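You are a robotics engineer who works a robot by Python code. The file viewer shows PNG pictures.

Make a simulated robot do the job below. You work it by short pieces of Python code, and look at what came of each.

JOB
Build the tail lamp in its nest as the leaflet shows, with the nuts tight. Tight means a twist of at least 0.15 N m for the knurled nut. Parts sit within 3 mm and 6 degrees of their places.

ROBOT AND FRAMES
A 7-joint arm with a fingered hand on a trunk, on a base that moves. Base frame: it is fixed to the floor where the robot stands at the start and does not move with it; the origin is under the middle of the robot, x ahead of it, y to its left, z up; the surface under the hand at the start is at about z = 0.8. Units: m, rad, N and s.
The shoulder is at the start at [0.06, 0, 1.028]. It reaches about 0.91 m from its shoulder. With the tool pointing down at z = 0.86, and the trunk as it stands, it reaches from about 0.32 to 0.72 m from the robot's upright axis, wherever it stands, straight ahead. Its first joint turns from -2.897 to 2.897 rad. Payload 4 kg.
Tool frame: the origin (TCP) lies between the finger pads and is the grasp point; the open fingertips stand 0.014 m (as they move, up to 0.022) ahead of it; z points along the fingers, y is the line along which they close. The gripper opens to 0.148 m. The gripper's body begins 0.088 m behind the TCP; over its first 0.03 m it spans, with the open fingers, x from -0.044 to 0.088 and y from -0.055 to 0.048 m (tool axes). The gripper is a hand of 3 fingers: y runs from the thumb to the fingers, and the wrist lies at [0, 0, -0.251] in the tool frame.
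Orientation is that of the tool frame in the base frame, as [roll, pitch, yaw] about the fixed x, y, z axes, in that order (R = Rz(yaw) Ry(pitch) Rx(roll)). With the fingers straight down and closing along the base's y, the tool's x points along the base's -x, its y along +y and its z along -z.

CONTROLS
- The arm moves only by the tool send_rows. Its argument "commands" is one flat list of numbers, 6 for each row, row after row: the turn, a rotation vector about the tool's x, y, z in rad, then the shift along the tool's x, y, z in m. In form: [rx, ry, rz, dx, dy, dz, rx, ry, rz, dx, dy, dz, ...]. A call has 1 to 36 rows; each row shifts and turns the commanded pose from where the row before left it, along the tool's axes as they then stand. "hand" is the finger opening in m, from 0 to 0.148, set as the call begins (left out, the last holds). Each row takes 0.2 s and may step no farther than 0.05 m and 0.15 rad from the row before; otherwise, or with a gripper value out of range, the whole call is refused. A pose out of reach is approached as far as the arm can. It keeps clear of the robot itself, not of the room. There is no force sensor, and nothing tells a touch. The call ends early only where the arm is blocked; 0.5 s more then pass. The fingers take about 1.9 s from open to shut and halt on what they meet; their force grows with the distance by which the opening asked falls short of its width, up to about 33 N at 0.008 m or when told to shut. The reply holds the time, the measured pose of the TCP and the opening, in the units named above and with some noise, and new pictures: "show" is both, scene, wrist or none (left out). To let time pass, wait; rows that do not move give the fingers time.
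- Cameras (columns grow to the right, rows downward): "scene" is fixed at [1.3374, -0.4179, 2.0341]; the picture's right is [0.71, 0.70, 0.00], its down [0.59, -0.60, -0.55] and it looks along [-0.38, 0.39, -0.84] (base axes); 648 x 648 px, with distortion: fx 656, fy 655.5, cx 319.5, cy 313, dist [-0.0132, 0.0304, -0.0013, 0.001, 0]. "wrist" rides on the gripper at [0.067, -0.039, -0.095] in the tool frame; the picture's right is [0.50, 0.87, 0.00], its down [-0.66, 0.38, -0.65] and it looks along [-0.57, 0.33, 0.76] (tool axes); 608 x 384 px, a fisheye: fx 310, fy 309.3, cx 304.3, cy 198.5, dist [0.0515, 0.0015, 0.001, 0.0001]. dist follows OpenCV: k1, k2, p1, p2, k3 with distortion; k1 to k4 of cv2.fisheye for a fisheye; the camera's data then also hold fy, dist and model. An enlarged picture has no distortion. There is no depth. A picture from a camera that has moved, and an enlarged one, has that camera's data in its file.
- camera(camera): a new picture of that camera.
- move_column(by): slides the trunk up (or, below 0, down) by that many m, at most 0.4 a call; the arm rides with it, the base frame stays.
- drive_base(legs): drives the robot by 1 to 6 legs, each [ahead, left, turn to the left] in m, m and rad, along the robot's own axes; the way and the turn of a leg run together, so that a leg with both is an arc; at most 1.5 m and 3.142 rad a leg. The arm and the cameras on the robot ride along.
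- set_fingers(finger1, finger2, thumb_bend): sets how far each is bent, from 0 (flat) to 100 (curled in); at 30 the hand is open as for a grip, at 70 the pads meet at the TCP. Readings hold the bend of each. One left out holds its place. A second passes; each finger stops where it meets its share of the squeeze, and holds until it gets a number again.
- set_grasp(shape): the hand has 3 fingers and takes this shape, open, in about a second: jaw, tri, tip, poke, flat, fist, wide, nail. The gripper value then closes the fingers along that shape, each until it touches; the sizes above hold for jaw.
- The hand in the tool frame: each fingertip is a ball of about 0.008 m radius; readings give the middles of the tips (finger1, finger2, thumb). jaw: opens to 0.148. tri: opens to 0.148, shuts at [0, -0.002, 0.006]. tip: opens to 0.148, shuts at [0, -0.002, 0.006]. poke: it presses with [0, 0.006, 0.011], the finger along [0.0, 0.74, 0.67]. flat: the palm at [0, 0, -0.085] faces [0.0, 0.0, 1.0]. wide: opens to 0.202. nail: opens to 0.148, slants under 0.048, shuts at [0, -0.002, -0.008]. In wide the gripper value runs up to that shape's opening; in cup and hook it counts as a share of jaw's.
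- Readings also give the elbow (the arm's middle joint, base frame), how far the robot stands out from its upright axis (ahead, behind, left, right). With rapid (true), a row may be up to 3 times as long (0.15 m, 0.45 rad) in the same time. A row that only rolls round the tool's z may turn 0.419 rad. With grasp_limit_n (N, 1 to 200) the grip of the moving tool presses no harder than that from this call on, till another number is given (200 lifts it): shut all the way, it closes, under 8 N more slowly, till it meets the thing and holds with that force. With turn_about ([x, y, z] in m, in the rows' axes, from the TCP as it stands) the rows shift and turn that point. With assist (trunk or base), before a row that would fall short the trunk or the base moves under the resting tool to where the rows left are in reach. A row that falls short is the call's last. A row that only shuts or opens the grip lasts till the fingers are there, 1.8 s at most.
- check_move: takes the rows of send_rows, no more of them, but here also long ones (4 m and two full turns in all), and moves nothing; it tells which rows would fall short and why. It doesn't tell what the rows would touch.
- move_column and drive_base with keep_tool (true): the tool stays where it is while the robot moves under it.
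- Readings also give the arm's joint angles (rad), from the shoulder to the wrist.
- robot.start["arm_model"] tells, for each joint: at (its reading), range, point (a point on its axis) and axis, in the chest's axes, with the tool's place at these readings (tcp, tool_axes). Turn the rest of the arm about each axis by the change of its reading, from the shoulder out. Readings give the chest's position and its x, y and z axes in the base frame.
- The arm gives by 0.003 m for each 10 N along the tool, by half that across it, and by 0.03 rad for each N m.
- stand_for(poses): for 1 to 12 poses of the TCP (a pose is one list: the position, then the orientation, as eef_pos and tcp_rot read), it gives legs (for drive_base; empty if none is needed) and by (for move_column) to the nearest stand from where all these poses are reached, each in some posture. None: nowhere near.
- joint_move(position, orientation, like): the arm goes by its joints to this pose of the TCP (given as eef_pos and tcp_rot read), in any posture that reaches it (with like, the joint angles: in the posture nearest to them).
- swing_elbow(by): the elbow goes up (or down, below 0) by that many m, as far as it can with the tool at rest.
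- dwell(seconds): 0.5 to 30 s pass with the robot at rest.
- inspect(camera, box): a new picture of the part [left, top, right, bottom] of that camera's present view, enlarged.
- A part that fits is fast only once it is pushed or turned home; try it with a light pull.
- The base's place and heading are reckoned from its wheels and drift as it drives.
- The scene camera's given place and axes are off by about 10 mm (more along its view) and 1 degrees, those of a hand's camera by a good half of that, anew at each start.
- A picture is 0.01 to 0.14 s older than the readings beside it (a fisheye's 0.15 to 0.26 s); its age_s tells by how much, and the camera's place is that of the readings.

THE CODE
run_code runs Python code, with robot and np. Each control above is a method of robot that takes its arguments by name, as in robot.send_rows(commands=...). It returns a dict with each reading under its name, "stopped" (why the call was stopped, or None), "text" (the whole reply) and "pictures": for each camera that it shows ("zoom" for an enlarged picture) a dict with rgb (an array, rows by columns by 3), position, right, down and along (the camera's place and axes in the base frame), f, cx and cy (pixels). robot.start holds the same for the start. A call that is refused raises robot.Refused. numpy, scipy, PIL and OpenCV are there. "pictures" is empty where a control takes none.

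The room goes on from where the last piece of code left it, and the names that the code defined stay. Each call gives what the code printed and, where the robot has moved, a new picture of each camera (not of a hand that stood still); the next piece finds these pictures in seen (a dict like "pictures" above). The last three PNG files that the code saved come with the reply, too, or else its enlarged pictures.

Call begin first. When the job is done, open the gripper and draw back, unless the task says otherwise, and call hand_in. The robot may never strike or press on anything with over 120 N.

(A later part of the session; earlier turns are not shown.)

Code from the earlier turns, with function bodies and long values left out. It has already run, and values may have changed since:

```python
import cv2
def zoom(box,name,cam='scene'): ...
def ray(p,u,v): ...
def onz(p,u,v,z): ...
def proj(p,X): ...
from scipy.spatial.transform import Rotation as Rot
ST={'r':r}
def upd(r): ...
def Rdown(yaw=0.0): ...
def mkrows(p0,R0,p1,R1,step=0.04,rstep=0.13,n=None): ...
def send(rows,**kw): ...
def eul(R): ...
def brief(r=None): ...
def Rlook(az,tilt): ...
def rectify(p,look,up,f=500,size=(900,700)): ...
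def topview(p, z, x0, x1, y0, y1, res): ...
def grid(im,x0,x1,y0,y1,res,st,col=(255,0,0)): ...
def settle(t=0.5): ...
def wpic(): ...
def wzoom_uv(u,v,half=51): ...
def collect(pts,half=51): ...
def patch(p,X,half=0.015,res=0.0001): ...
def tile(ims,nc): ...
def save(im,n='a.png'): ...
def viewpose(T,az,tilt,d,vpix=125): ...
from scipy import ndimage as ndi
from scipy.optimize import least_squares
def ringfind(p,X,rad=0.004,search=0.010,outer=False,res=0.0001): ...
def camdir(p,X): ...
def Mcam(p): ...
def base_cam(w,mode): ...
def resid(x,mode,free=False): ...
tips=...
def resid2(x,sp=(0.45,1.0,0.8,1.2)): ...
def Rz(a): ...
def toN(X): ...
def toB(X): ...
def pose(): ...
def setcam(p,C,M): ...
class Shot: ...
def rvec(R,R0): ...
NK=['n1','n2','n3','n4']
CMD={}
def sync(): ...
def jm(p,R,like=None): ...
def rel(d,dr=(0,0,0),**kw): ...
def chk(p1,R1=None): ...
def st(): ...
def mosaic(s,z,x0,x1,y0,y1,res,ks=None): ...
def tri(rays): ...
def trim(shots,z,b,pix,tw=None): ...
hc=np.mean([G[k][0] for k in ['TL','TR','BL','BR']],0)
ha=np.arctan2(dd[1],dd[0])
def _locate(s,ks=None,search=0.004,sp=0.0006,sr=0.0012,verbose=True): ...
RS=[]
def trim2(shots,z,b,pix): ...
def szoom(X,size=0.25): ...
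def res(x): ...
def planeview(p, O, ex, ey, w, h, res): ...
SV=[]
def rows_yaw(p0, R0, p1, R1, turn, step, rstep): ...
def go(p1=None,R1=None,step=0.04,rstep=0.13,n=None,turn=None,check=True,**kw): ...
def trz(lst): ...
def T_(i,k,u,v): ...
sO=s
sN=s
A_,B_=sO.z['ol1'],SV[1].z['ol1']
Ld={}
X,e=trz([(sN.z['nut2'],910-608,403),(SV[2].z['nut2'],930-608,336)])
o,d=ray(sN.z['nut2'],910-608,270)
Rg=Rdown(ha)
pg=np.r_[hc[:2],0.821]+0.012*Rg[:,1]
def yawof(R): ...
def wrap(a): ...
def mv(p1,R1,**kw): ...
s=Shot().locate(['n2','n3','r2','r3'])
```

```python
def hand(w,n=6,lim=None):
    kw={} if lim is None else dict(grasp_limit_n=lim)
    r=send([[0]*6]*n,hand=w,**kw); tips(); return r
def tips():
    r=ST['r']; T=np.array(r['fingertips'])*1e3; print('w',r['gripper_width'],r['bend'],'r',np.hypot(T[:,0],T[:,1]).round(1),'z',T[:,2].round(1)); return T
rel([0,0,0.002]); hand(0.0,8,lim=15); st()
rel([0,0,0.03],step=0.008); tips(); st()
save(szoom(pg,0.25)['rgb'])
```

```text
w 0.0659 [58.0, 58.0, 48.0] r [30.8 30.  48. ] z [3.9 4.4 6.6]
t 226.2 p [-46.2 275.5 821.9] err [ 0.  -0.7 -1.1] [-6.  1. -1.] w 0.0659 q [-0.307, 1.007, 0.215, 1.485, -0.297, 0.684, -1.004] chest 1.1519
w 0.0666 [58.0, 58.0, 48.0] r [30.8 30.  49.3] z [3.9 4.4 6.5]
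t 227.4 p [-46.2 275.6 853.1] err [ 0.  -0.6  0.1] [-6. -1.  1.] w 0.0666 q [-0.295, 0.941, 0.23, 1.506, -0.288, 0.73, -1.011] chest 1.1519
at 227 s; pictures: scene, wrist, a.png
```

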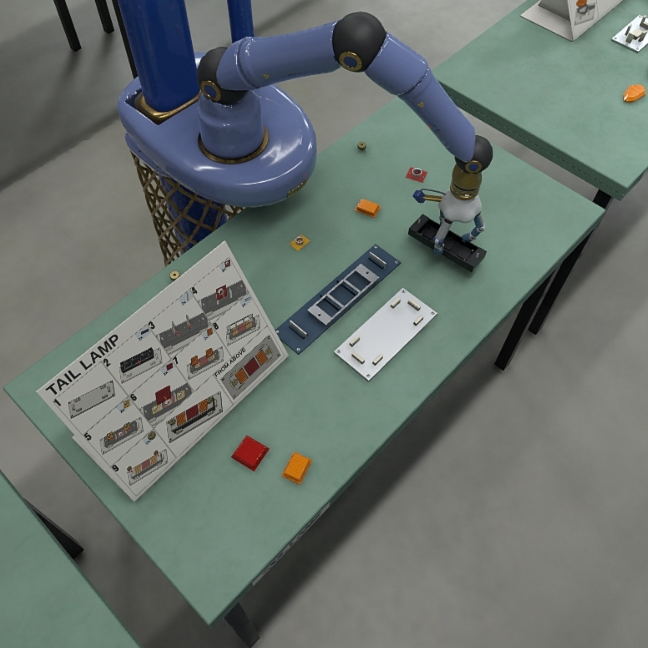

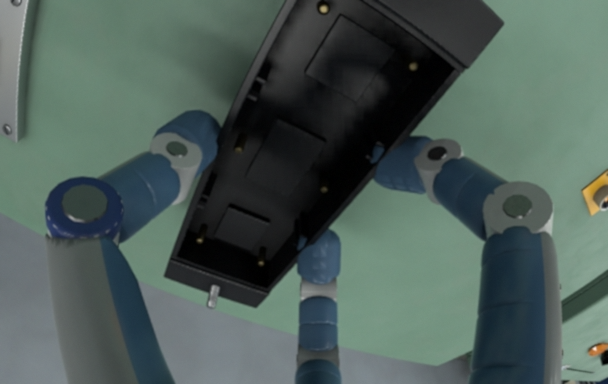

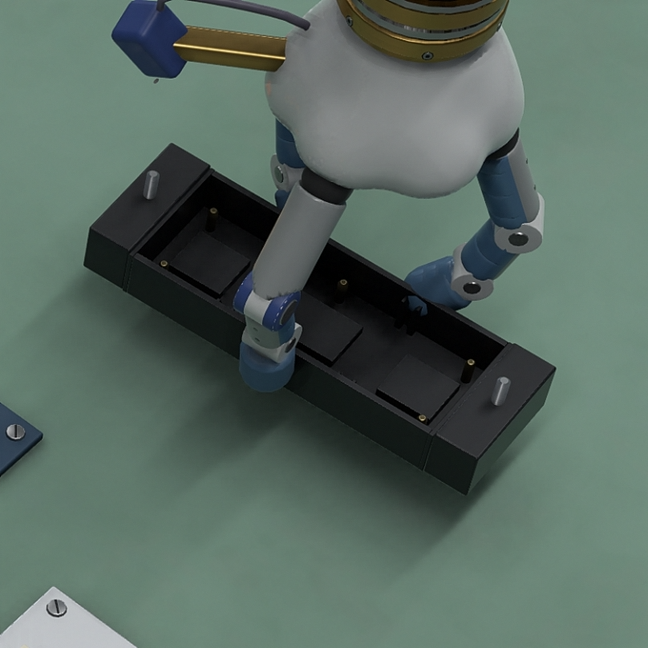

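```python
print(ST['r']['fingertips'])
HP={'A':(17,-59,14.3),'B':(-17,-59,14.3),'C':(19.1,0,14.3),'D':(-19.1,0,14.3),'E':(17,59,14.3),'F':(-17,59,14.3),'s1':(0,-79.2,36.8),'s2':(0,79.2,36.8)}
HP={k:np.array(v)*1e-3 for k,v in HP.items()}
def Tm(p,R): T=np.eye(4); T[:3,:3]=R; T[:3,3]=p; return T
def ap(T,X): return np.array(X)@T[:3,:3].T+T[:3,3]
def inv(T): return np.linalg.inv(T)
def showT(T,nm=''): print(nm,'p',(T[:3,3]*1e3).round(2),'rpy',Rot.from_matrix(T[:3,:3]).as_euler('xyz',degrees=True).round(2))
def blob(z,X,rad,search,kind='bright',res=0.00005):
    half=search+2*rad
    im=patch(z,X,half,res).astype(np.float32)
    g=(im[...,0]+im[...,1])/2-im[...,2]*0.6 if kind=='gold' else im.mean(2)
    s1=rad/res*0.6; d=cv2.GaussianBlur(g,(0,0),s1)-cv2.GaussianBlur(g,(0,0),s1*2)
    n=int(2*rad/res); dd=d[n:-n,n:-n]; cy,cx=np.unravel_index(dd.argmax(),dd.shape)
    return np.array([X[0]+half-(cy+n)*res,X[1]+half-(cx+n)*res,X[2]]),dd.max()
def pnp(T0,obs,sp=0.003,sr=0.05,sig=0.0001):
    # obs: (model point, origin, direction)
    def mk(x): return Tm(T0[:3,3]+x[:3],Rot.from_rotvec(x[3:]).as_matrix()@T0[:3,:3])
    def res(x):
        T=mk(x); return np.concatenate([np.cross(ap(T,X)-o,d)/sig for X,o,d in obs]+[x[:3]/sp,x[3:]/sr])
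    f=least_squares(res,np.zeros(6),x_scale=0.001,loss='soft_l1',f_scale=2)
    return mk(f.x),np.linalg.norm(f.fun[:-6].reshape(-1,3),axis=1)*sig*1e3
def rayto(z,X): d=X-z['position']; return z['position'].copy(),d/np.linalg.norm(d)
s=Shot(); Th=Tm(np.r_[hc[:2],0.8315],Rz(ha+np.pi/2))
pix={'E':(413,66),'F':(324,8),'C':(324,189),'D':(239,149),'A':(262,263),'B':(200,241),'s1':(212,304)}
print({k:proj(s.w,ap(Th,HP[k]))[0].round() for k in HP})
Th,e=pnp(Th,[(HP[k],*ray(s.w,*uv)) for k,uv in pix.items()],sig=0.0004); showT(Th); print(e)
obs=[]; ims=[]
for k in ['A','B','C','D','E','F']:
    X=ap(Th,HP[k]); z=s.zoom(k,X); Xw,sc=blob(z,X,0.001,0.002,'gold'); obs.append((HP[k],*rayto(z,Xw))); im=patch(z,Xw,0.005,0.00005).copy(); cv2.circle(im,(100,100),2,(255,0,0),-1); ims.append(im)
Th,e=pnp(Th,obs); showT(Th); print(e); Hin=inv(Tm(s.p,s.R))@Th; showT(Hin,'in hand'); save(tile(ims,6))
```

```text
[[0.0258, 0.0168, 0.0039], [-0.0248, 0.0168, 0.0044], [-0.0002, -0.0493, 0.0065]]
{'A': array([267., 268.]), 'B': array([206., 246.]), 'C': array([332., 196.]), 'D': array([248., 158.]), 'E': array([423.,  77.]), 'F': array([337.,  19.]), 's1': array([218., 311.]), 's2': array([451.,   6.])}
 p [-46.05 259.97 830.18] rpy [ 0.32 -0.92 94.53]
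[0.04016236 0.18402329 0.2750674  0.24272268 0.28235124 0.75135968 0.8654784 ]
 p [-45.81 260.1  830.07] rpy [-0.38 -1.02 94.37]
[0.18159371 0.09949357 0.27525184 0.40659224 0.15033481 0.18683894]
in hand p [  0.99 -15.61  22.71] rpy [179.66   1.33  89.56]
at 228 s; pictures: scene, wrist, a.png
```

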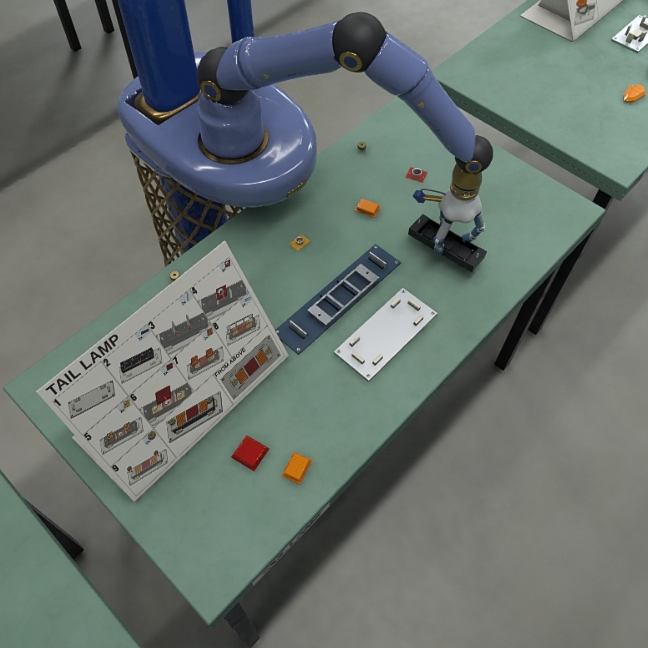

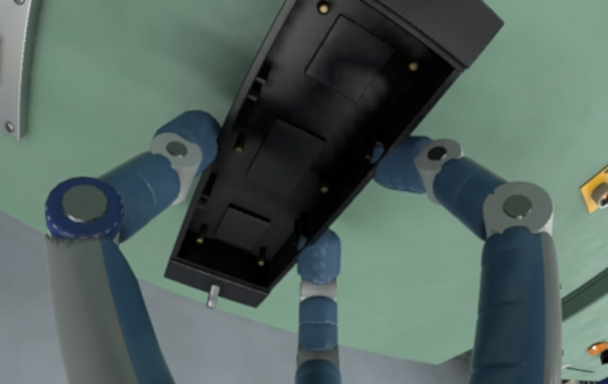

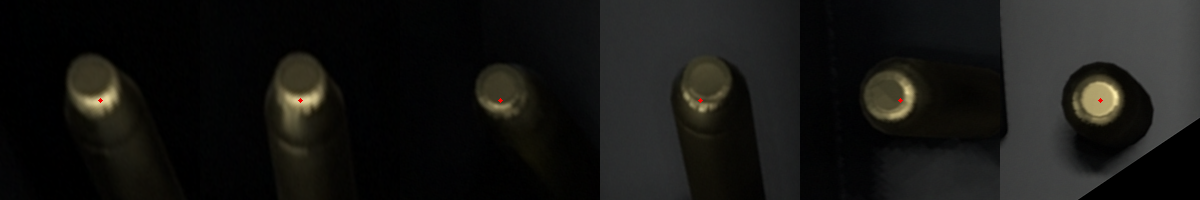

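```python
def seg(a,b,st=0.001,trim=0.0008,nrm=None):
    a,b=np.array(a,float)*1e-3,np.array(b,float)*1e-3; L=np.linalg.norm(b-a); t=(b-a)/L
    return [(a+t*s_,t,nrm) for s_ in np.arange(trim,L-trim,st)]
def circ(c,r,n=24,sil=None):
    c=np.array(c,float)*1e-3; r=r*1e-3
    return [(c+r*np.array([np.cos(a),np.sin(a),0]),np.array([-np.sin(a),np.cos(a),0]),None if sil is None else sil*np.array([np.cos(a),np.sin(a),0])) for a in np.arange(n)*2*np.pi/n]
def rect(x0,x1,y0,y1,z,st=0.001,sil=None):
    # sil=+1: only sides facing the camera; -1: only sides facing away
    f=lambda n:None if sil is None else sil*np.array(n,float)
    return seg((x0,y0,z),(x1,y0,z),st,nrm=f((0,-1,0)))+seg((x1,y0,z),(x1,y1,z),st,nrm=f((1,0,0)))+seg((x1,y1,z),(x0,y1,z),st,nrm=f((0,1,0)))+seg((x0,y1,z),(x0,y0,z),st,nrm=f((-1,0,0)))
def finger_caps(r):
    caps=[]
    for t in np.array(r['fingertips']):
        rr=np.hypot(t[0],t[1]); u=np.r_[t[:2]/rr,0]; dz=t[2]-0.006
        rm=np.interp(rr,[0.005,0.012,0.018,0.036,0.082],[0.040,0.0448,0.0496,0.061,0.075]); zm=np.interp(rr,[0.012,0.036,0.082],[-0.0415,-0.0465,-0.055])
        rd=np.interp(rr,[0.005,0.012,0.018,0.036,0.082],[0.017,0.0234,0.0286,0.044,0.080]); zd=np.interp(rr,[0.012,0.036,0.082],[-0.0144,-0.0165,-0.018])
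        P=[t,u*rd+[0,0,zd+dz*0.6],u*rm+[0,0,zm],u*0.0375+[0,0,-0.091]]
        for a,b in zip(P[:-1],P[1:]): caps+=[a+(b-a)*k for k in np.linspace(0,1,8)]
    return np.array(caps)
def hidden(s,C,X,rad=0.0105):
    P=finger_caps(s.r)@s.R.T+s.p; D=X-C; L=np.linalg.norm(D,axis=1); D=D/L[:,None]
    t=np.clip((P-C)@D.T,0,L[None,:]); Q=C+t[...,None]*D[None]; return (np.linalg.norm(Q-P[:,None,:],axis=2)<rad).any(0)
def efit(T0,model,views,ranges=(0.0015,0.0008,0.0004),sp=(0.003,0.003,0.003),sr=(0.05,0.05,0.05),occl=None,minst=1.0,verbose=True,Tp=None):
    # views: list of (shot or None, picture)
    X=np.array([m[0] for m in model]); Tt=np.array([m[1] for m in model]); Nn=np.array([m[2] if m[2] is not None else np.zeros(3) for m in model])
    T=T0.copy(); Tp=T0 if Tp is None else Tp; sp=np.array(sp); sr=np.array(sr)
    G=[cv2.GaussianBlur(np.sqrt(z['rgb'].astype(np.float32))*16,(0,0),1.0) for s,z in views]
    for rg in ranges:
        ob=[]
        for (s,z),g in zip(views,G):
            Xw=ap(T,X); tw=Tt@T[:3,:3].T; C=z['position']; D=Xw-C; L=np.linalg.norm(D,axis=1)
            ok=((Nn@T[:3,:3].T)*(-D)).sum(1)>=0
            if s is not None: ok&=~hidden(s,s.w['position'] if z.get('wr',True) else C,Xw) if z.get('wr',True) else ~hidden(s,C,Xw)
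            if occl is not None: ok&=~occl(T,C,Xw)
            n=np.cross(tw,D/L[:,None]); n/=np.linalg.norm(n,axis=1)[:,None]+1e-12
            offs=np.linspace(-rg,rg,41); Q=Xw[:,None,:]+offs[None,:,None]*n[:,None,:]
            uv=proj(z,Q.reshape(-1,3)).reshape(len(X),-1,2).astype(np.float32); h,w_=g.shape[:2]
            ok&=(uv[...,0].min(1)>2)&(uv[...,0].max(1)<w_-3)&(uv[...,1].min(1)>2)&(uv[...,1].max(1)<h-3)
            pr=np.stack([ndi.map_coordinates(g[...,c],[uv[...,1],uv[...,0]],order=1) for c in range(3)],-1)
            px=np.linalg.norm(uv[:,1]-uv[:,0],axis=1)[:,None]+1e-9
            d=np.linalg.norm(np.gradient(pr,axis=1),axis=2)/px; d=ndi.gaussian_filter1d(d,1,axis=1)
            j=(d*np.exp(-0.5*(offs/rg)**2)).argmax(1); stn=d[np.arange(len(X)),j]; ok&=(j>0)&(j<40)&(stn>minst)
            for i in np.where(ok)[0]:
                q=Q[i,j[i]]; nn=np.cross(tw[i],q-C); nn/=np.linalg.norm(nn); ob.append((X[i],q,nn,min(1,stn[i]/(4*minst))))
        if len(ob)<6: print('efit: too few edges'); return T
        Xo,Qo,No,Wo=[np.array(a) for a in zip(*ob)]; Wo=Wo*min(1,np.sqrt(60/len(ob)))
        def mk(x): return Tm(Tp[:3,3]+x[:3],Rot.from_rotvec(x[3:]).as_matrix()@Tp[:3,:3])
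        def res(x):
            e=((ap(mk(x),Xo)-Qo)*No).sum(1); c=max(rg/5,0.00008); e=np.sign(e)*c*np.sqrt(np.log1p((e/c)**2))
            return np.r_[e*Wo/0.0001,x[:3]/sp,x[3:]/sr]
        f=least_squares(res,np.r_[T[:3,3]-Tp[:3,3],rvec(T[:3,:3],Tp[:3,:3])],x_scale=[0.001]*3+[0.02]*3); T=mk(f.x)
    e=np.abs(((ap(T,Xo)-Qo)*No).sum(1))
    if verbose: print('efit n',len(ob),'med %.3f'%(np.median(e)*1e3),'sd',(np.sqrt(np.diag(np.linalg.inv(f.jac.T@f.jac)))*1e3).round(2))
    return T
def overlay(z,T,model,col=(0,255,255),im=None):
    im=z['rgb'].copy() if im is None else im
    for u,v in proj(z,ap(T,np.array([m[0] for m in model]))):
        if 0<=u<im.shape[1]-1 and 0<=v<im.shape[0]-1: im[int(round(v)):int(round(v))+1,int(round(u)):int(round(u))+1]=col; cv2.circle(im,(int(round(u)),int(round(v))),1,col,-1)
    return im
cen={'A':(91,76),'B':(100,73),'C':(97,85),'D':(105,78),'E':(83,96),'F':(100,100)}
obs2=[]
for (k,(u,v)),o in zip(cen.items(),obs):
    X0=o[1]+o[2]*(ap(Th,HP[k])[2]-o[1][2])/o[2][2]; obs2.append((HP[k],*rayto(s.z[k],X0+np.array([100-v,100-u,0])*0.00005)))
Th,e=pnp(Th,obs2); showT(Th); print(e)
MH=sum([circ(HP[k]*1e3,1.0,12) for k in 'ABCDEF'],[])+sum([circ(HP[k]*1e3,1.55,16) for k in ['s1','s2']],[])
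s.zoom('s1',ap(Th,HP['s1']))
Th=efit(Th,MH,[(s,z) for z in s.z.values()],ranges=(0.0005,0.0003)); showT(Th)
Hin=inv(Tm(s.p,s.R))@Th; showT(Hin,'in hand')
def tool_for(Tpart,Tin): T=Tpart@inv(Tin); return T[:3,3],T[:3,:3]
rel([0,0,0.05])
mv(*tool_for(Tm([0,0,0.90],np.eye(3)),Hin),step=0.025,rstep=0.1); st(); tips()
go(*tool_for(Tm([0,0,0.835],np.eye(3)),Hin),step=0.02); st()
s=Shot().locate(NK); Th=Tm(s.p,s.R)@Hin
for k in ['A','C','E','s1']: s.zoom(k,ap(Th,HP[k]))
Th=efit(Th,MH,[(s,s.z[k]) for k in ['A','C','E','s1']],ranges=(0.001,0.0005,0.0003)); showT(Th); showT(inv(Tm(s.p,s.R))@Th)
save(tile([overlay(s.z[k],Th,MH) for k in ['A','s1']],2))
```

```text
p [-45.92 259.78 831.55] rpy [ 0.1  -0.68 94.34]
[0.01651318 0.06778625 0.04234072 0.16306149 0.07561055 0.13711051]
efit n 98 med 0.056 sd [0.06 0.06 0.1  2.32 1.28 0.75]
 p [-46.06 260.05 831.42] rpy [ 0.18 -1.53 94.46]
in hand p [  1.24 -15.65  21.36] rpy [-179.78    1.84   89.47]
t 232.9 p [ 17.7  -1.3 920.9] err [ 1.4 -0.   0. ] [-3. -0. -2.] w 0.0666 q [-0.014, 0.867, -0.154, 1.382, 0.136, 0.934, -0.178] chest 1.1535
w 0.0666 [58.0, 58.0, 48.0] r [30.9 30.  49.3] z [4.4 4.4 6.5]
t 234.0 p [ 15.9  -0.9 855.2] err [-0.4  0.4 -0.7] [-3. -0.  0.] w 0.0666 q [-0.003, 0.988, -0.136, 1.374, 0.145, 0.822, -0.185] chest 1.1535
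loc [] rms 0.00 corr [0. 0. 0. 0. 0. 0.]
efit n 67 med 0.043 sd [0.1  0.1  0.22 2.93 2.36 1.3 ]
 p [ -0.27  -0.13 834.02] rpy [-0.94  0.5   0.29]
 p [  0.87 -15.74  22.1 ] rpy [179.4    1.35  89.16]
at 235 s; pictures: scene, wrist, a.png
```

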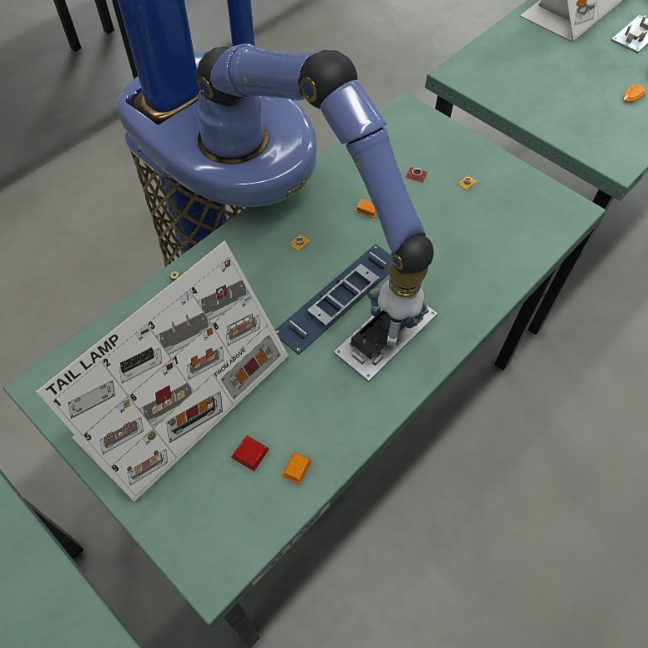

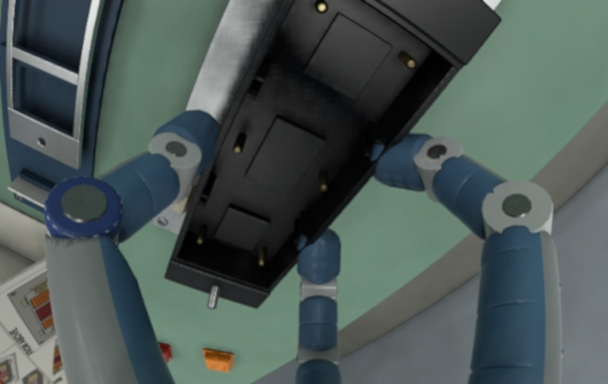

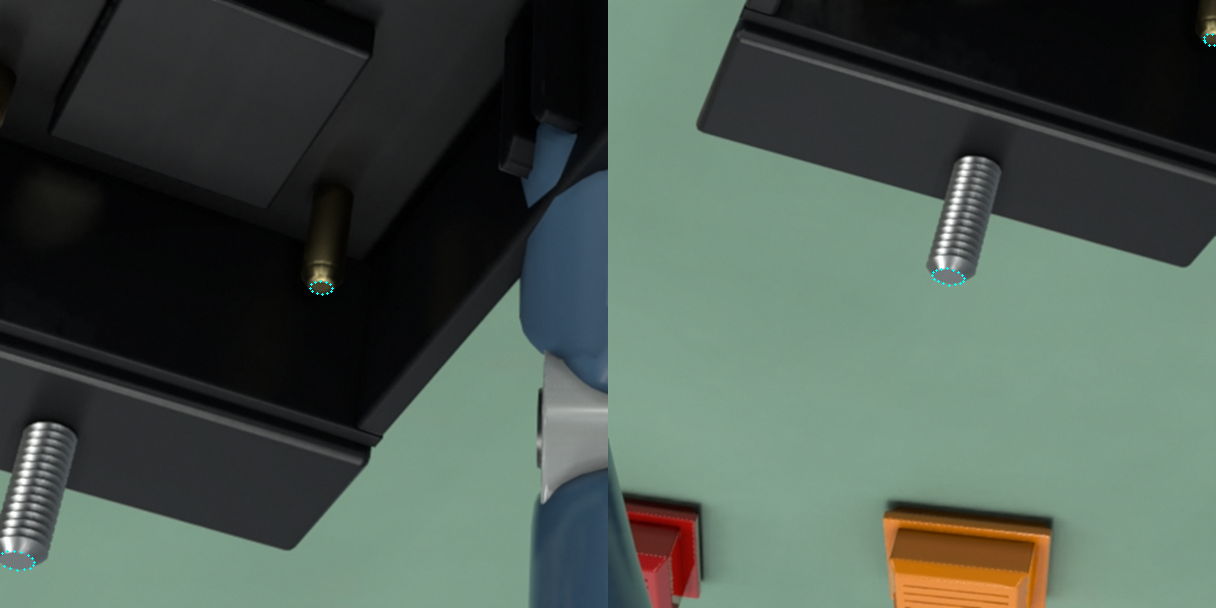

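```python
rel([0,0,0],dr=(0.008,-0.004,-0.003))
rel([0,0,-0.013],step=0.005); st()
z1=szoom([0,0,0.82],0.25)
rel([0,0,-0.008],step=0.003); st(); tips()
z2=szoom([0,0,0.82],0.25)
save(tile([z1['rgb'],z2['rgb']],2))
```

```text
t 236.1 p [ 16.7  -1.3 843.3] err [0.4 0.  0.4] [-4. -4.  4.] w 0.0666 q [0.003, 1.009, -0.129, 1.377, 0.15, 0.789, -0.192] chest 1.1535
t 237.0 p [ 18.5  -1.9 834.4] err [ 2.2 -0.6 -0.5] [-5. -3.  2.] w 0.0668 q [0.005, 1.028, -0.127, 1.37, 0.152, 0.778, -0.192] chest 1.1534
w 0.0668 [58.0, 58.0, 48.0] r [30.9 30.  49.3] z [4.4 4.4 6.5]
at 237 s; pictures: scene, wrist, a.png
```

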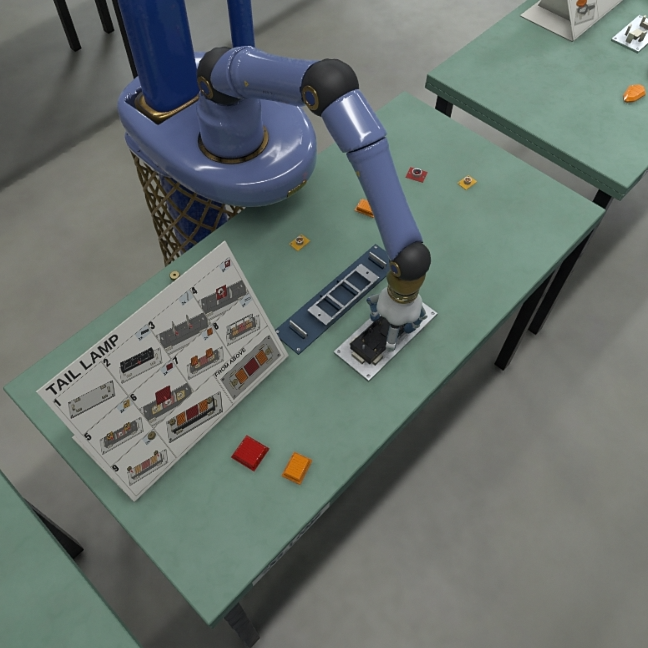

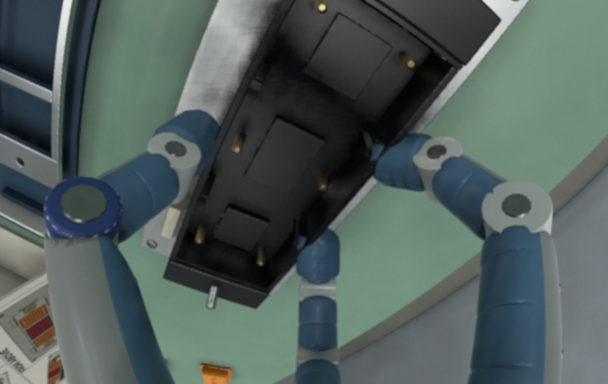

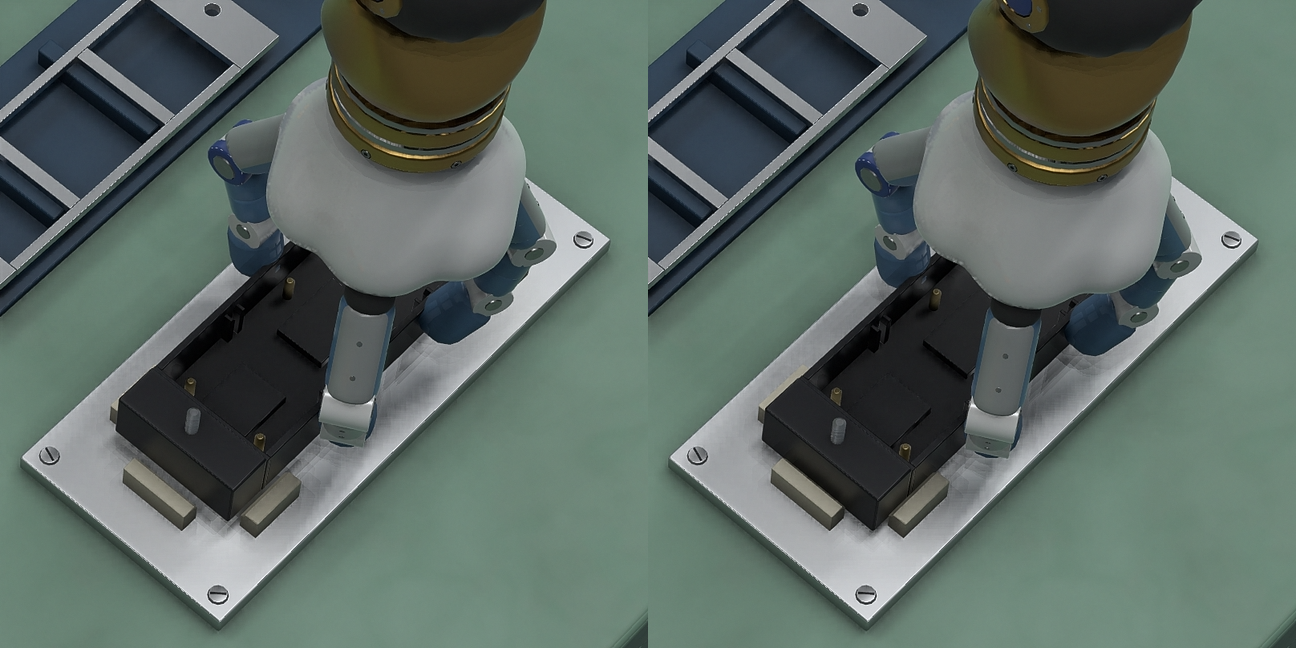

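```python
rel([0,0,-0.006],step=0.003); st(); tips()
hand(0.088,6)
rel([0,0,0.02],step=0.007); rel([0,0,0.06]); 
go(*viewpose((0,0,0.815),0,15,0.22,vpix=120),hand=0.148); st()
s=Shot().locate(NK+['r3','r4']); Th=Tm([0,0,0.8075],np.eye(3))
for i,y in enumerate([-0.06,0,0.06]): s.zoom('h%d'%i,[0,y,0.82],0.08)
Th=efit(Th,MH,[(s,s.z['h%d'%i]) for i in range(3)],ranges=(0.001,0.0005,0.0003),sp=(0.002,0.002,0.0003),sr=(0.002,0.002,0.02)); showT(Th)
b=(-0.045,0.045,-0.11,0.11,0.0002); save(grid(mosaic(s,0.8305,*b),*b,0.01)); HS2=[s]
```

```text
t 237.8 p [ 17.1  -0.1 829.5] err [0.8 1.2 0.6] [-4. -4.  2.] w 0.0669 q [0.007, 1.038, -0.126, 1.367, 0.152, 0.771, -0.194] chest 1.1535
w 0.0669 [58.0, 58.0, 48.0] r [30.9 31.1 49.3] z [4.4 3.8 6.5]
w 0.0878 [47.0, 46.0, 46.0] r [50.5 52.4 52.1] z [5.7 5.8 6.5]
t 244.3 p [  9.5   1.9 919.7] err [1.2 1.1 0.1] [-2.  2.  4.] w 0.148 q [0.117, 1.031, 0.093, 1.075, -0.106, 1.302, -1.087] chest 1.1535
loc ['n1', 'n2', 'n3', 'n4'] rms 0.02 corr [ 0.2 -0.6 -0.1 -1.  -0.1  0.4]
efit n 103 med 0.025 sd [0.04 0.02 0.07 1.62 1.32 0.51]
 p [  0.45  -0.39 807.62] rpy [ 0.02  0.08 -0.01]
at 245 s; pictures: scene, wrist, a.png
```

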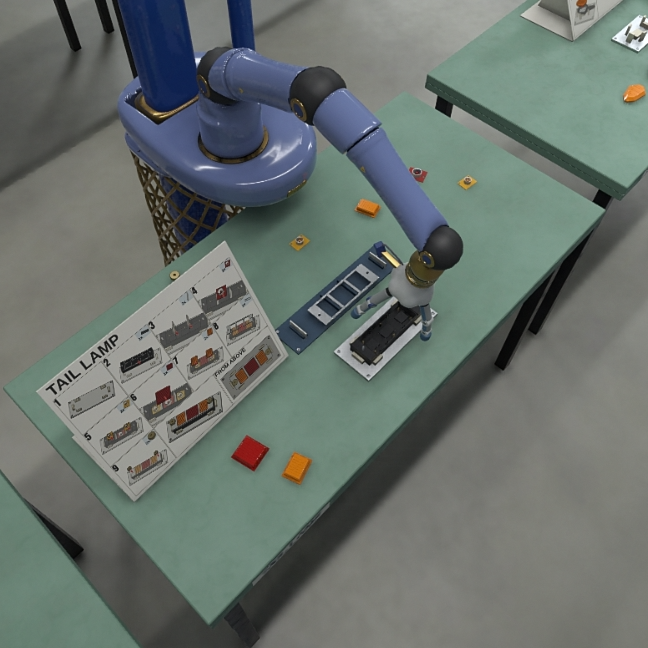

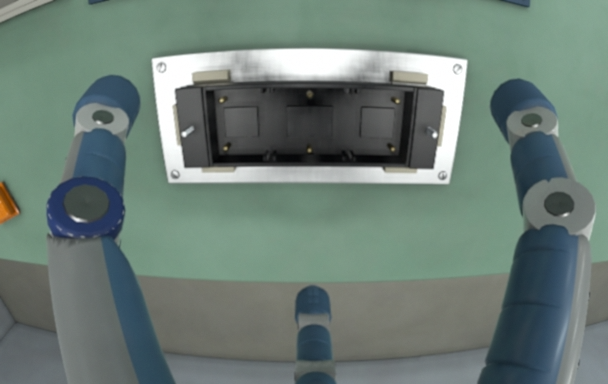

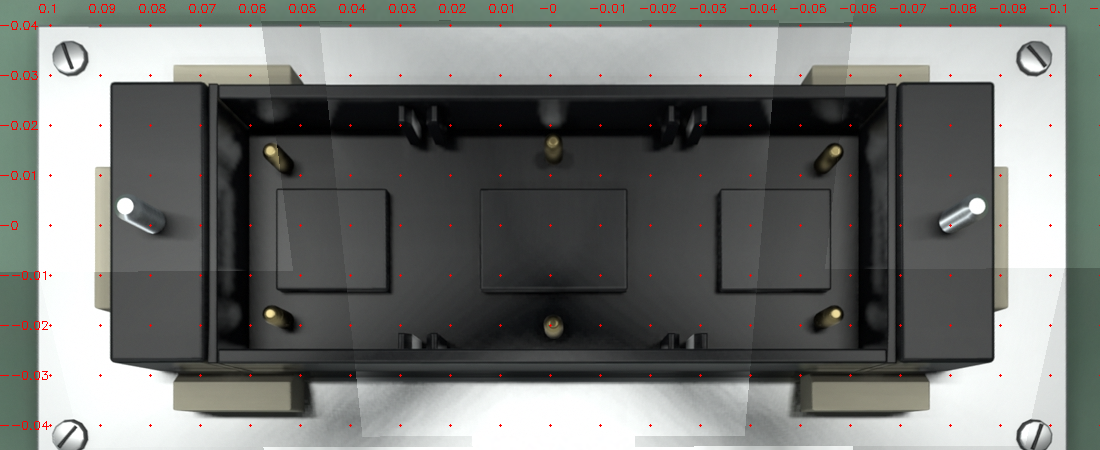

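```python
TH=Tm([0.00045,-0.00039,0.8075],np.eye(3))
def fine(ptarget,Rt=None,ks=None,tol=0.0004,it=3,**kw):
    # visual correction of the tool pose against the screws
    for i in range(it):
        s=Shot().locate(ks,verbose=(i==0)); e=np.array(ptarget)-s.p; er=rvec(Rt,s.R) if Rt is not None else np.zeros(3)
        print(' err',(e*1e3).round(2),(er*1e3).round(0))
        if np.linalg.norm(e[:2])<tol and np.linalg.norm(er)<0.012 or i==it-1: break
        rel([0,0,0.003],dr=er); rel(e-[0,0,0.003])
    return s
R0_=Rdown(0)
pd=np.array([-0.1407,0.1307+0.003,0.8237])
mv(pd+[0,0,0.10],R0_,hand=0.026); st()
go(pd+[0,0,0.025],step=0.02); s=fine(pd+[0,0,0.025],R0_,['r2','r3','n2','n3'])
rel([0,0,-0.025],step=0.007); st(); tips()
s=Shot().locate(['r2','r3','n2','n3']); print((s.p-pd)*1e3)
z=s.zoom('d',pd-[0,0,0.008],0.08); save(tile([z['rgb'],szoom(pd,0.2)['rgb']],2))
```

```text
t 246.5 p [-141.1  134.7  923.2] err [-0.4  1.  -0.5] [-2. -2.  4.] w 0.0576 q [-0.014, 0.513, 0.241, 2.093, -0.225, 0.559, -1.176] chest 1.1534
loc ['r2', 'r3'] rms 0.04 corr [-0.  -0.3 -0.7 -0.1 -0.3  0.9]
 err [-0.16 -0.59  0.65] [ 2.  2. -4.]
 err [-0.37  0.02 -0.08] [ 2.  2. -4.]
t 251.0 p [-140.8  133.4  825.3] err [0.1 0.3 1. ] [-3. -2.  7.] w 0.0268 q [-0.096, 0.768, 0.141, 2.065, -0.312, 0.328, -1.1] chest 1.1535
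w 0.0268 [63.0, 63.0, 63.0] r [21.3 21.1 20.6] z [5.9 4.9 6.2]
loc [] rms 0.00 corr [0. 0. 0. 0. 0. 0.]
[-0.3068036  -0.22696452  1.2996654 ]
at 252 s; pictures: scene, wrist, a.png
```

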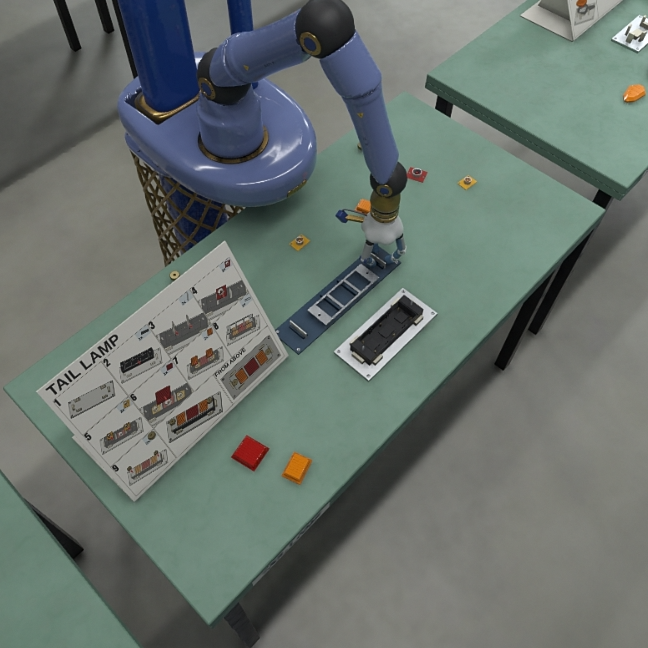

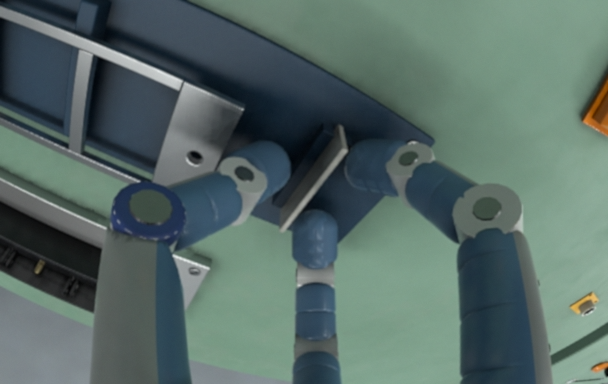

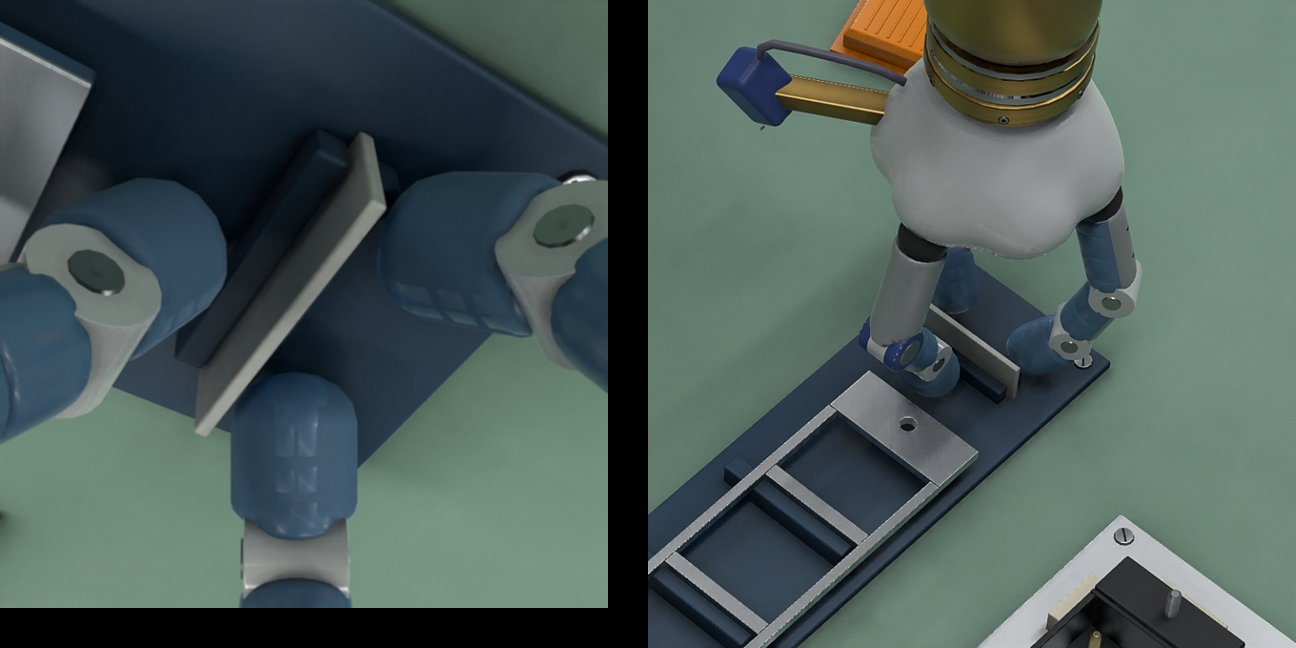

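```python
rel([0,0,-0.0015]); st()
MD=rect(-24.5,24.5,-1.2,1.2,18.6,st=0.001)+seg((-24.5,-1.2,0),(24.5,-1.2,0),nrm=np.array([0,-1.,0]))+seg((-24.5,1.2,0),(24.5,1.2,0),nrm=np.array([0,1.,0]))
for sx in [-1,1]:
    for sy in [-1,1]: MD+=seg((24.5*sx,1.2*sy,0),(24.5*sx,1.2*sy,18.6),nrm=np.array([sx,sy,0.])*np.array([1,1,0]))
hand(0.010,5); hand(0.003,5)
s=Shot(); z=s.zoom('d',pd-[0,0,0.008],0.065)
Td=efit(Tm([-0.1407,0.1307,0.8031],np.eye(3)),MD,[(s,z)],ranges=(0.001,0.0006,0.0003)); showT(Td); showT(inv(Tm(s.p,s.R))@Td)
im1=overlay(z,Td,MD)
rel([0,0,0.02],step=0.005); tips()
s2=Shot(); Td2=Tm(s2.p,s2.R)@inv(Tm(s.p,s.R))@Td; z=s2.zoom('d',ap(Td2,[0,0,0.012]),0.065)
Td2=efit(Td2,MD,[(s2,z)],ranges=(0.0015,0.0008,0.0004)); Din=inv(Tm(s2.p,s2.R))@Td2; showT(Td2); showT(Din)
save(tile([im1,overlay(z,Td2,MD)],2))
```

```text
t 252.0 p [-139.8  134.   822.7] err [ 1.1  0.9 -0.1] [-3. -4.  7.] w 0.0268 q [-0.098, 0.771, 0.14, 2.063, -0.312, 0.325, -1.1] chest 1.1534
w 0.014 [72.0, 71.0, 67.0] r [5.7 8.3 9.2] z [1.3 1.7 2.8]
w 0.014 [72.0, 71.0, 67.0] r [5.7 8.3 9.2] z [1.3 1.7 2.8]
efit n 79 med 0.035 sd [ 0.56  0.57  1.54  6.91 12.11  8.1 ]
 p [-141.85  131.61  803.49] rpy [1.93 0.04 0.59]
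 p [ 1.28 -2.12 19.46] rpy [-177.93   -0.14  179.55]
w 0.014 [72.0, 71.0, 67.0] r [5.7 8.3 9.2] z [1.3 1.7 2.8]
efit n 73 med 0.020 sd [ 0.47  0.53  1.49  6.58 11.56  5.59]
 p [-142.66  130.33  823.67] rpy [1.06 0.62 2.41]
 p [ 1.77 -2.42 19.79] rpy [-178.81   -0.69  177.7 ]
at 258 s; pictures: scene, wrist, a.png
```

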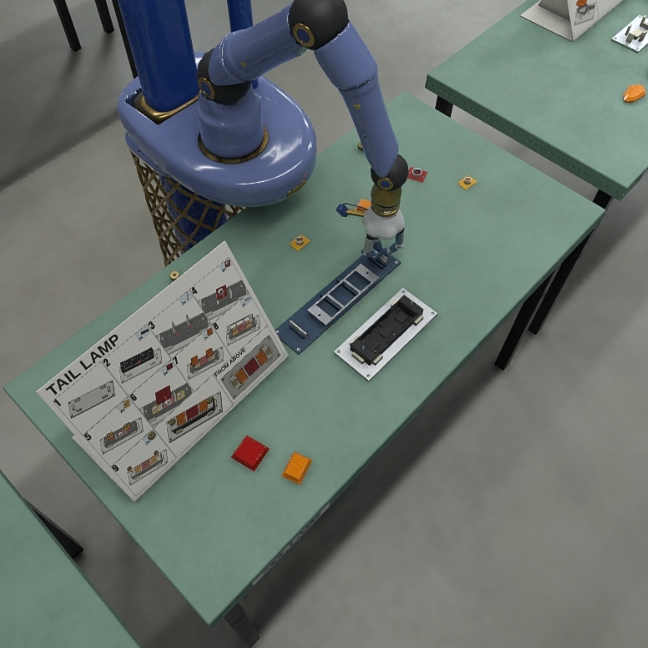

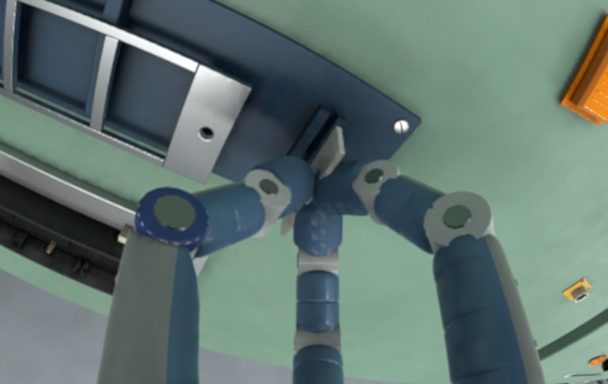

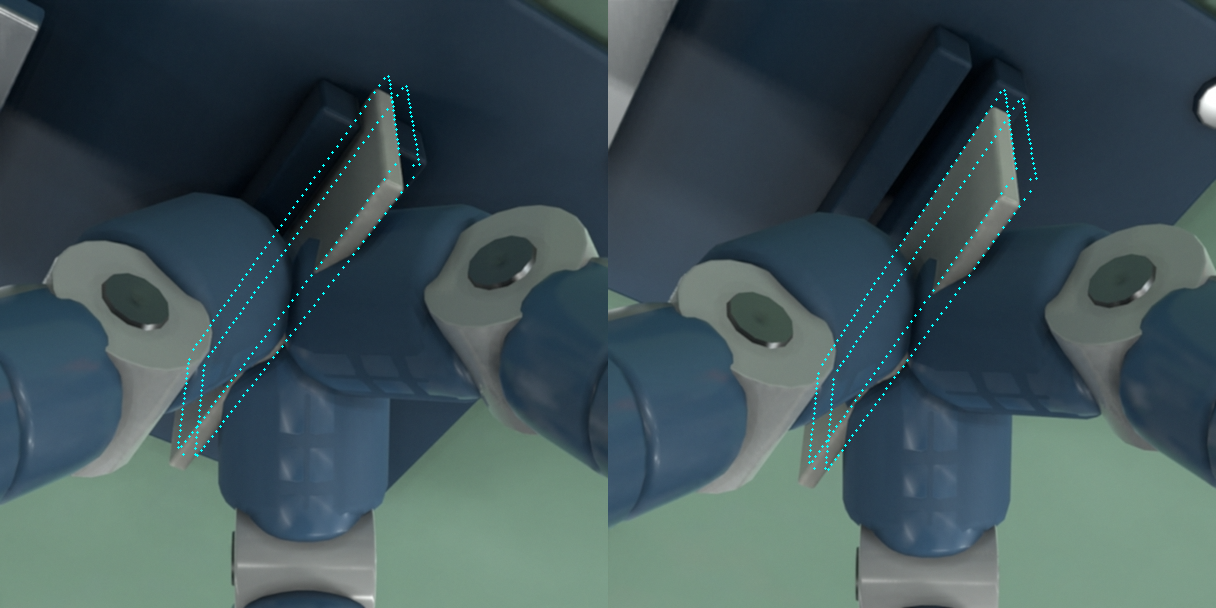

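```python
def segn(a,b,n,nrm=None,tr=0.04):
    a,b=np.array(a,float)*1e-3,np.array(b,float)*1e-3; t=(b-a)/np.linalg.norm(b-a)
    return [(a+(b-a)*k,t,None if nrm is None else np.array(nrm,float)) for k in np.linspace(tr,1-tr,n)]
def mdiv(d):
    L,t,h=d[0]/2,d[1]/2,d[2]; M=[]
    for sy in [-1,1]:
        M+=segn((-L,sy*t,0),(L,sy*t,0),40,(0,-sy,0))       # far top edge (silhouette)
        M+=segn((-L,sy*t,0),(L,sy*t,0),20,(0,sy,0))
        M+=segn((-L,sy*t,-h),(L,sy*t,-h),30,(0,sy,0))
    for sx in [-1,1]:
        M+=segn((sx*L,-t,0),(sx*L,t,0),10,None,0.2); M+=segn((sx*L,-t,-h),(sx*L,t,-h),10,(sx,0,0),0.2)
        for sy in [-1,1]: M+=segn((sx*L,sy*t,0),(sx*L,sy*t,-h),16,(sx*0.15,sy,0) if False else (sx,sy,0))
    return M
def dimfit(T0,mf,d0,views,rg=(0.0006,0.0004,0.0003),sd=1.0,sp=0.002,sr=0.02,occl=None,minst=1.0):
    T=T0.copy(); d=np.array(d0,float)
    G=[cv2.GaussianBlur(np.sqrt(z['rgb'].astype(np.float32))*16,(0,0),1.0) for s,z in views]
    for r_ in rg:
        model=mf(d); X=np.array([m[0] for m in model]); Tt=np.array([m[1] for m in model]); Nn=np.array([m[2] if m[2] is not None else np.zeros(3) for m in model]); ob=[]
        J=np.stack([(np.array([m[0] for m in mf(d+0.1*np.eye(len(d))[k])])-X)/0.1 for k in range(len(d))],-1)
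        for (s,z),g in zip(views,G):
            Xw=ap(T,X); tw=Tt@T[:3,:3].T; C=z['position']; D=Xw-C; L=np.linalg.norm(D,axis=1); ok=((Nn@T[:3,:3].T)*(-D)).sum(1)>=0
            if s is not None: ok&=~hidden(s,C,Xw)
            if occl is not None: ok&=~occl(T,C,Xw)
            n=np.cross(tw,D/L[:,None]); n/=np.linalg.norm(n,axis=1)[:,None]+1e-12; offs=np.linspace(-r_,r_,41); Q=Xw[:,None,:]+offs[None,:,None]*n[:,None,:]
            uv=proj(z,Q.reshape(-1,3)).reshape(len(X),-1,2); h,w_=g.shape[:2]; ok&=(uv[...,0].min(1)>2)&(uv[...,0].max(1)<w_-3)&(uv[...,1].min(1)>2)&(uv[...,1].max(1)<h-3)
            pr=np.stack([ndi.map_coordinates(g[...,c],[uv[...,1],uv[...,0]],order=1) for c in range(3)],-1); px=np.linalg.norm(uv[:,1]-uv[:,0],axis=1)[:,None]+1e-9
            dd=ndi.gaussian_filter1d(np.linalg.norm(np.gradient(pr,axis=1),axis=2)/px,1,axis=1); j=(dd*np.exp(-0.5*(offs/r_)**2)).argmax(1); stn=dd[np.arange(len(X)),j]; ok&=(j>0)&(j<40)&(stn>minst)
            for i in np.where(ok)[0]:
                q=Q[i,j[i]]; nn=np.cross(tw[i],q-C); ob.append((i,q,nn/np.linalg.norm(nn),min(1,stn[i]/(4*minst))))
        I,Qo,No,Wo=[np.array(a) for a in zip(*ob)]; Wo=Wo*min(1,np.sqrt(100/len(ob)))
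        mk=lambda x:Tm(T0[:3,3]+x[:3],Rot.from_rotvec(x[3:6]).as_matrix()@T0[:3,:3])
        def res(x):
            e=((ap(mk(x),X[I]+J[I]@(x[6:]-d))-Qo)*No).sum(1); c=max(r_/5,0.00008); e=np.sign(e)*c*np.sqrt(np.log1p((e/c)**2))
            return np.r_[e*Wo/0.0001,x[:3]/sp,x[3:6]/sr,(x[6:]-d0)/sd]
        f=least_squares(res,np.r_[T[:3,3]-T0[:3,3],rvec(T[:3,:3],T0[:3,:3]),d],x_scale=[0.001]*3+[0.02]*3+[1]*len(d)); T=mk(f.x); d=f.x[6:]
    print('dimfit n',len(ob),'d',d.round(2),'sd',np.sqrt(np.diag(np.linalg.inv(f.jac.T@f.jac)))[6:].round(2)); return T,d
Td2r,dD=dimfit(Tm([-0.1405,-0.1307,0.8217],np.eye(3)),mdiv,[48.9,2.3,18.6],[(None,q.z['h0']) for q in RS]); showT(Td2r)
MD=mdiv(dD); L_,t_,h_=dD[0]/2e3,dD[1]/2e3,dD[2]/1e3
z=s2.z['d']; T0=Td2@Tm([0,0,0.021],np.eye(3))
Td,e=pnp(T0,[(np.array(X),*ray(z,*uv)) for X,uv in [((-L_,-t_,-h_),(387,106)),((-L_,t_,-h_),(400,113)),((-L_,-t_,0),(395,195)),((-L_,t_,0),(410,205)),((L_,-t_,0),(190,481)),((L_,t_,0),(204,488))]]); showT(Td); print(e)
Td=efit(Td,MD,[(s2,z)],ranges=(0.0005,0.0003)); Din=inv(Tm(s2.p,s2.R))@Td; showT(Td); showT(Din)
save(tile([overlay(z,Td,MD),overlay(RS[1].z['h0'],Td2r,MD)],2))
```

```text
dimfit n 436 d [49.11  2.34 19.26] sd [0.04 0.04 0.15]
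 p [-140.41 -130.52  822.04] rpy [-0.39  0.14 -0.03]
 p [-139.7   129.86  842.79] rpy [1.92 0.81 2.3 ]
[0.27532158 0.27401174 0.21425583 0.25391023 0.16536599 0.16199663]
efit n 83 med 0.028 sd [0.09 0.09 0.18 2.68 2.58 2.  ]
 p [-139.74  129.68  843.27] rpy [1.78 1.39 2.59]
 p [-1.18 -3.12  0.19] rpy [-178.09   -1.46  177.52]
at 258 s; pictures: a.png
```

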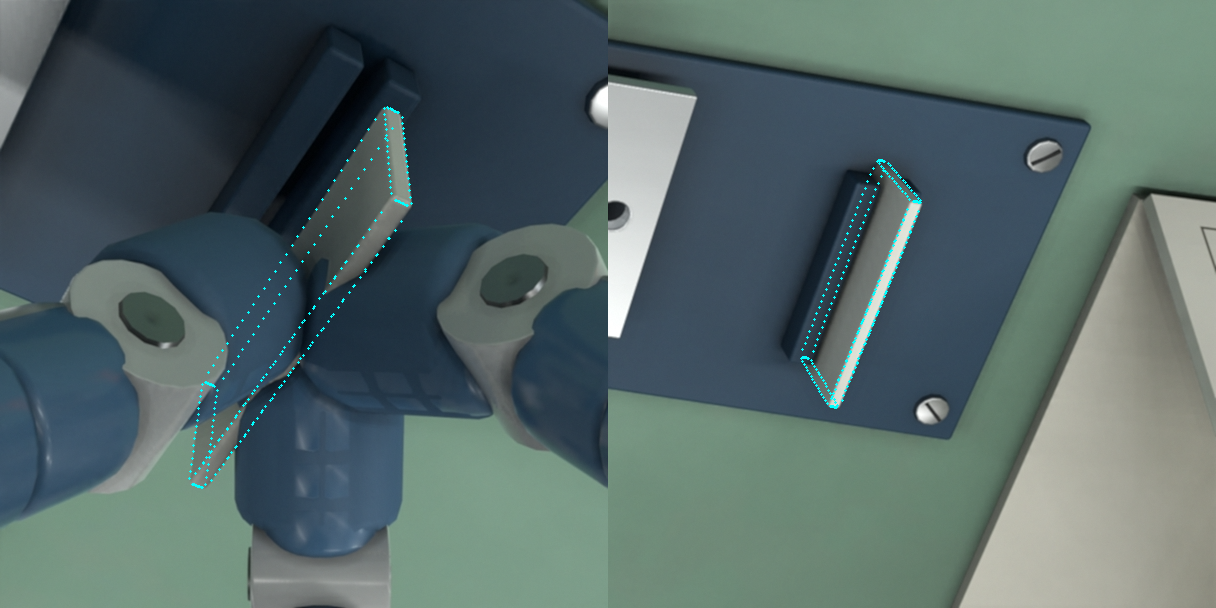

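```python
rel([0,0,0.07])
for az,tl in [(-90,0),(-170,5)]:
    p1,R1=viewpose((0,0,0.815),az,tl,0.25,vpix=95); mv(p1,R1)
    s=Shot()
    for i,y in enumerate([-0.06,0,0.06]): s.zoom('h%d'%i,[0,y,0.82],0.08)
    s.locate(); HS2.append(s)
def mhous(d):
    px,py,pz,cx_,sy,sz,prad,srad,padx,pad0,pad1,pad2,padz,wi,rz,ey,ez,eo,ew,li=d; M=[]
    for a in [-1,1]:
        for b_ in [-1,1]: M+=circ((a*px,b_*py,pz),prad,16)
        M+=circ((a*cx_,0,pz),prad,16); M+=circ((0,a*sy,sz),srad,20)
        M+=segn((a*padx,-pad0,padz),(a*padx,pad0,padz),10,(-a,0,0),0.1)+segn((-padx,a*pad0,padz),(padx,a*pad0,padz),8,(0,-a,0),0.1)
        for b_ in [-1,1]:
            M+=segn((b_*padx,a*pad1,padz),(b_*padx,a*pad2,padz),8,(-b_,0,0),0.1)
            M+=segn((b_*ew,a*ey,ez),(b_*ew,a*eo,ez),10,(-b_,0,0),0.1)
        M+=segn((-padx,a*pad1,padz),(padx,a*pad1,padz),8,(0,a,0),0.1)+segn((-padx,a*pad2,padz),(padx,a*pad2,padz),8,(0,-a,0),0.1)
        M+=segn((a*wi,-li,rz),(a*wi,li,rz),50)+segn((-wi,a*li,rz),(wi,a*li,rz),16)
        M+=segn((-ew,a*eo,ez),(ew,a*eo,ez),20,(0,-a,0))
    return M
def hoccl(T,C,Xw,extra=None):
    Ti=inv(T); c=ap(Ti,C); X=ap(Ti,Xw); zr=0.0227; below=X[:,2]<zr-0.001
    k=(zr-X[:,2])/(c[2]-X[:,2]); Q=X+(c-X)*k[:,None]
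    return below&((abs(Q[:,0])>0.0245)|(abs(Q[:,1])>0.0663))
d0=[17.05,59,14.3,19.1,79.2,36.8,1.0,1.55,10.9,15.75,36.1,59.6,6.4,25.15,22.6,69.8,23.6,87.8,27.85,66.9]
TH2,dH=dimfit(TH,mhous,d0,[(q,q.z['h%d'%i]) for q in HS2 for i in range(3)],occl=hoccl,sp=np.array([0.001,0.001,0.00002]),sr=np.array([0.0002,0.0002,0.01]),sd=0.7,rg=(0.0006,0.0004,0.0003,0.00025)); showT(TH2)
MH=mhous(dH)
save(tile([overlay(HS2[1].z['h2'],TH2,MH),overlay(HS2[2].z['h0'],TH2,MH)],2))
```

```text
loc [] rms 0.00 corr [0. 0. 0. 0. 0. 0.]
loc ['n1', 'n2', 'n3', 'n4', 'r1', 'r3'] rms 0.04 corr [ 0.4  0.   0.2  0.4 -1.3 -0.1]
dimfit n 1262 d [17.05 59.17 13.94 19.05 79.21 36.94  1.08  1.52 10.82 15.65 36.46 59.8   6.42 25.39 22.11 69.8  23.73 88.06 27.91 67.47] sd [0.05 0.06 0.13 0.06 0.1  0.2  0.03 0.04 0.05 0.08 0.11 0.09 0.19 0.02 0.09 0.7  0.36 0.16 0.14 0.05]
 p [  0.45  -0.36 807.5 ] rpy [-0.  0.  0.]
at 266 s; pictures: scene, wrist, a.png
```

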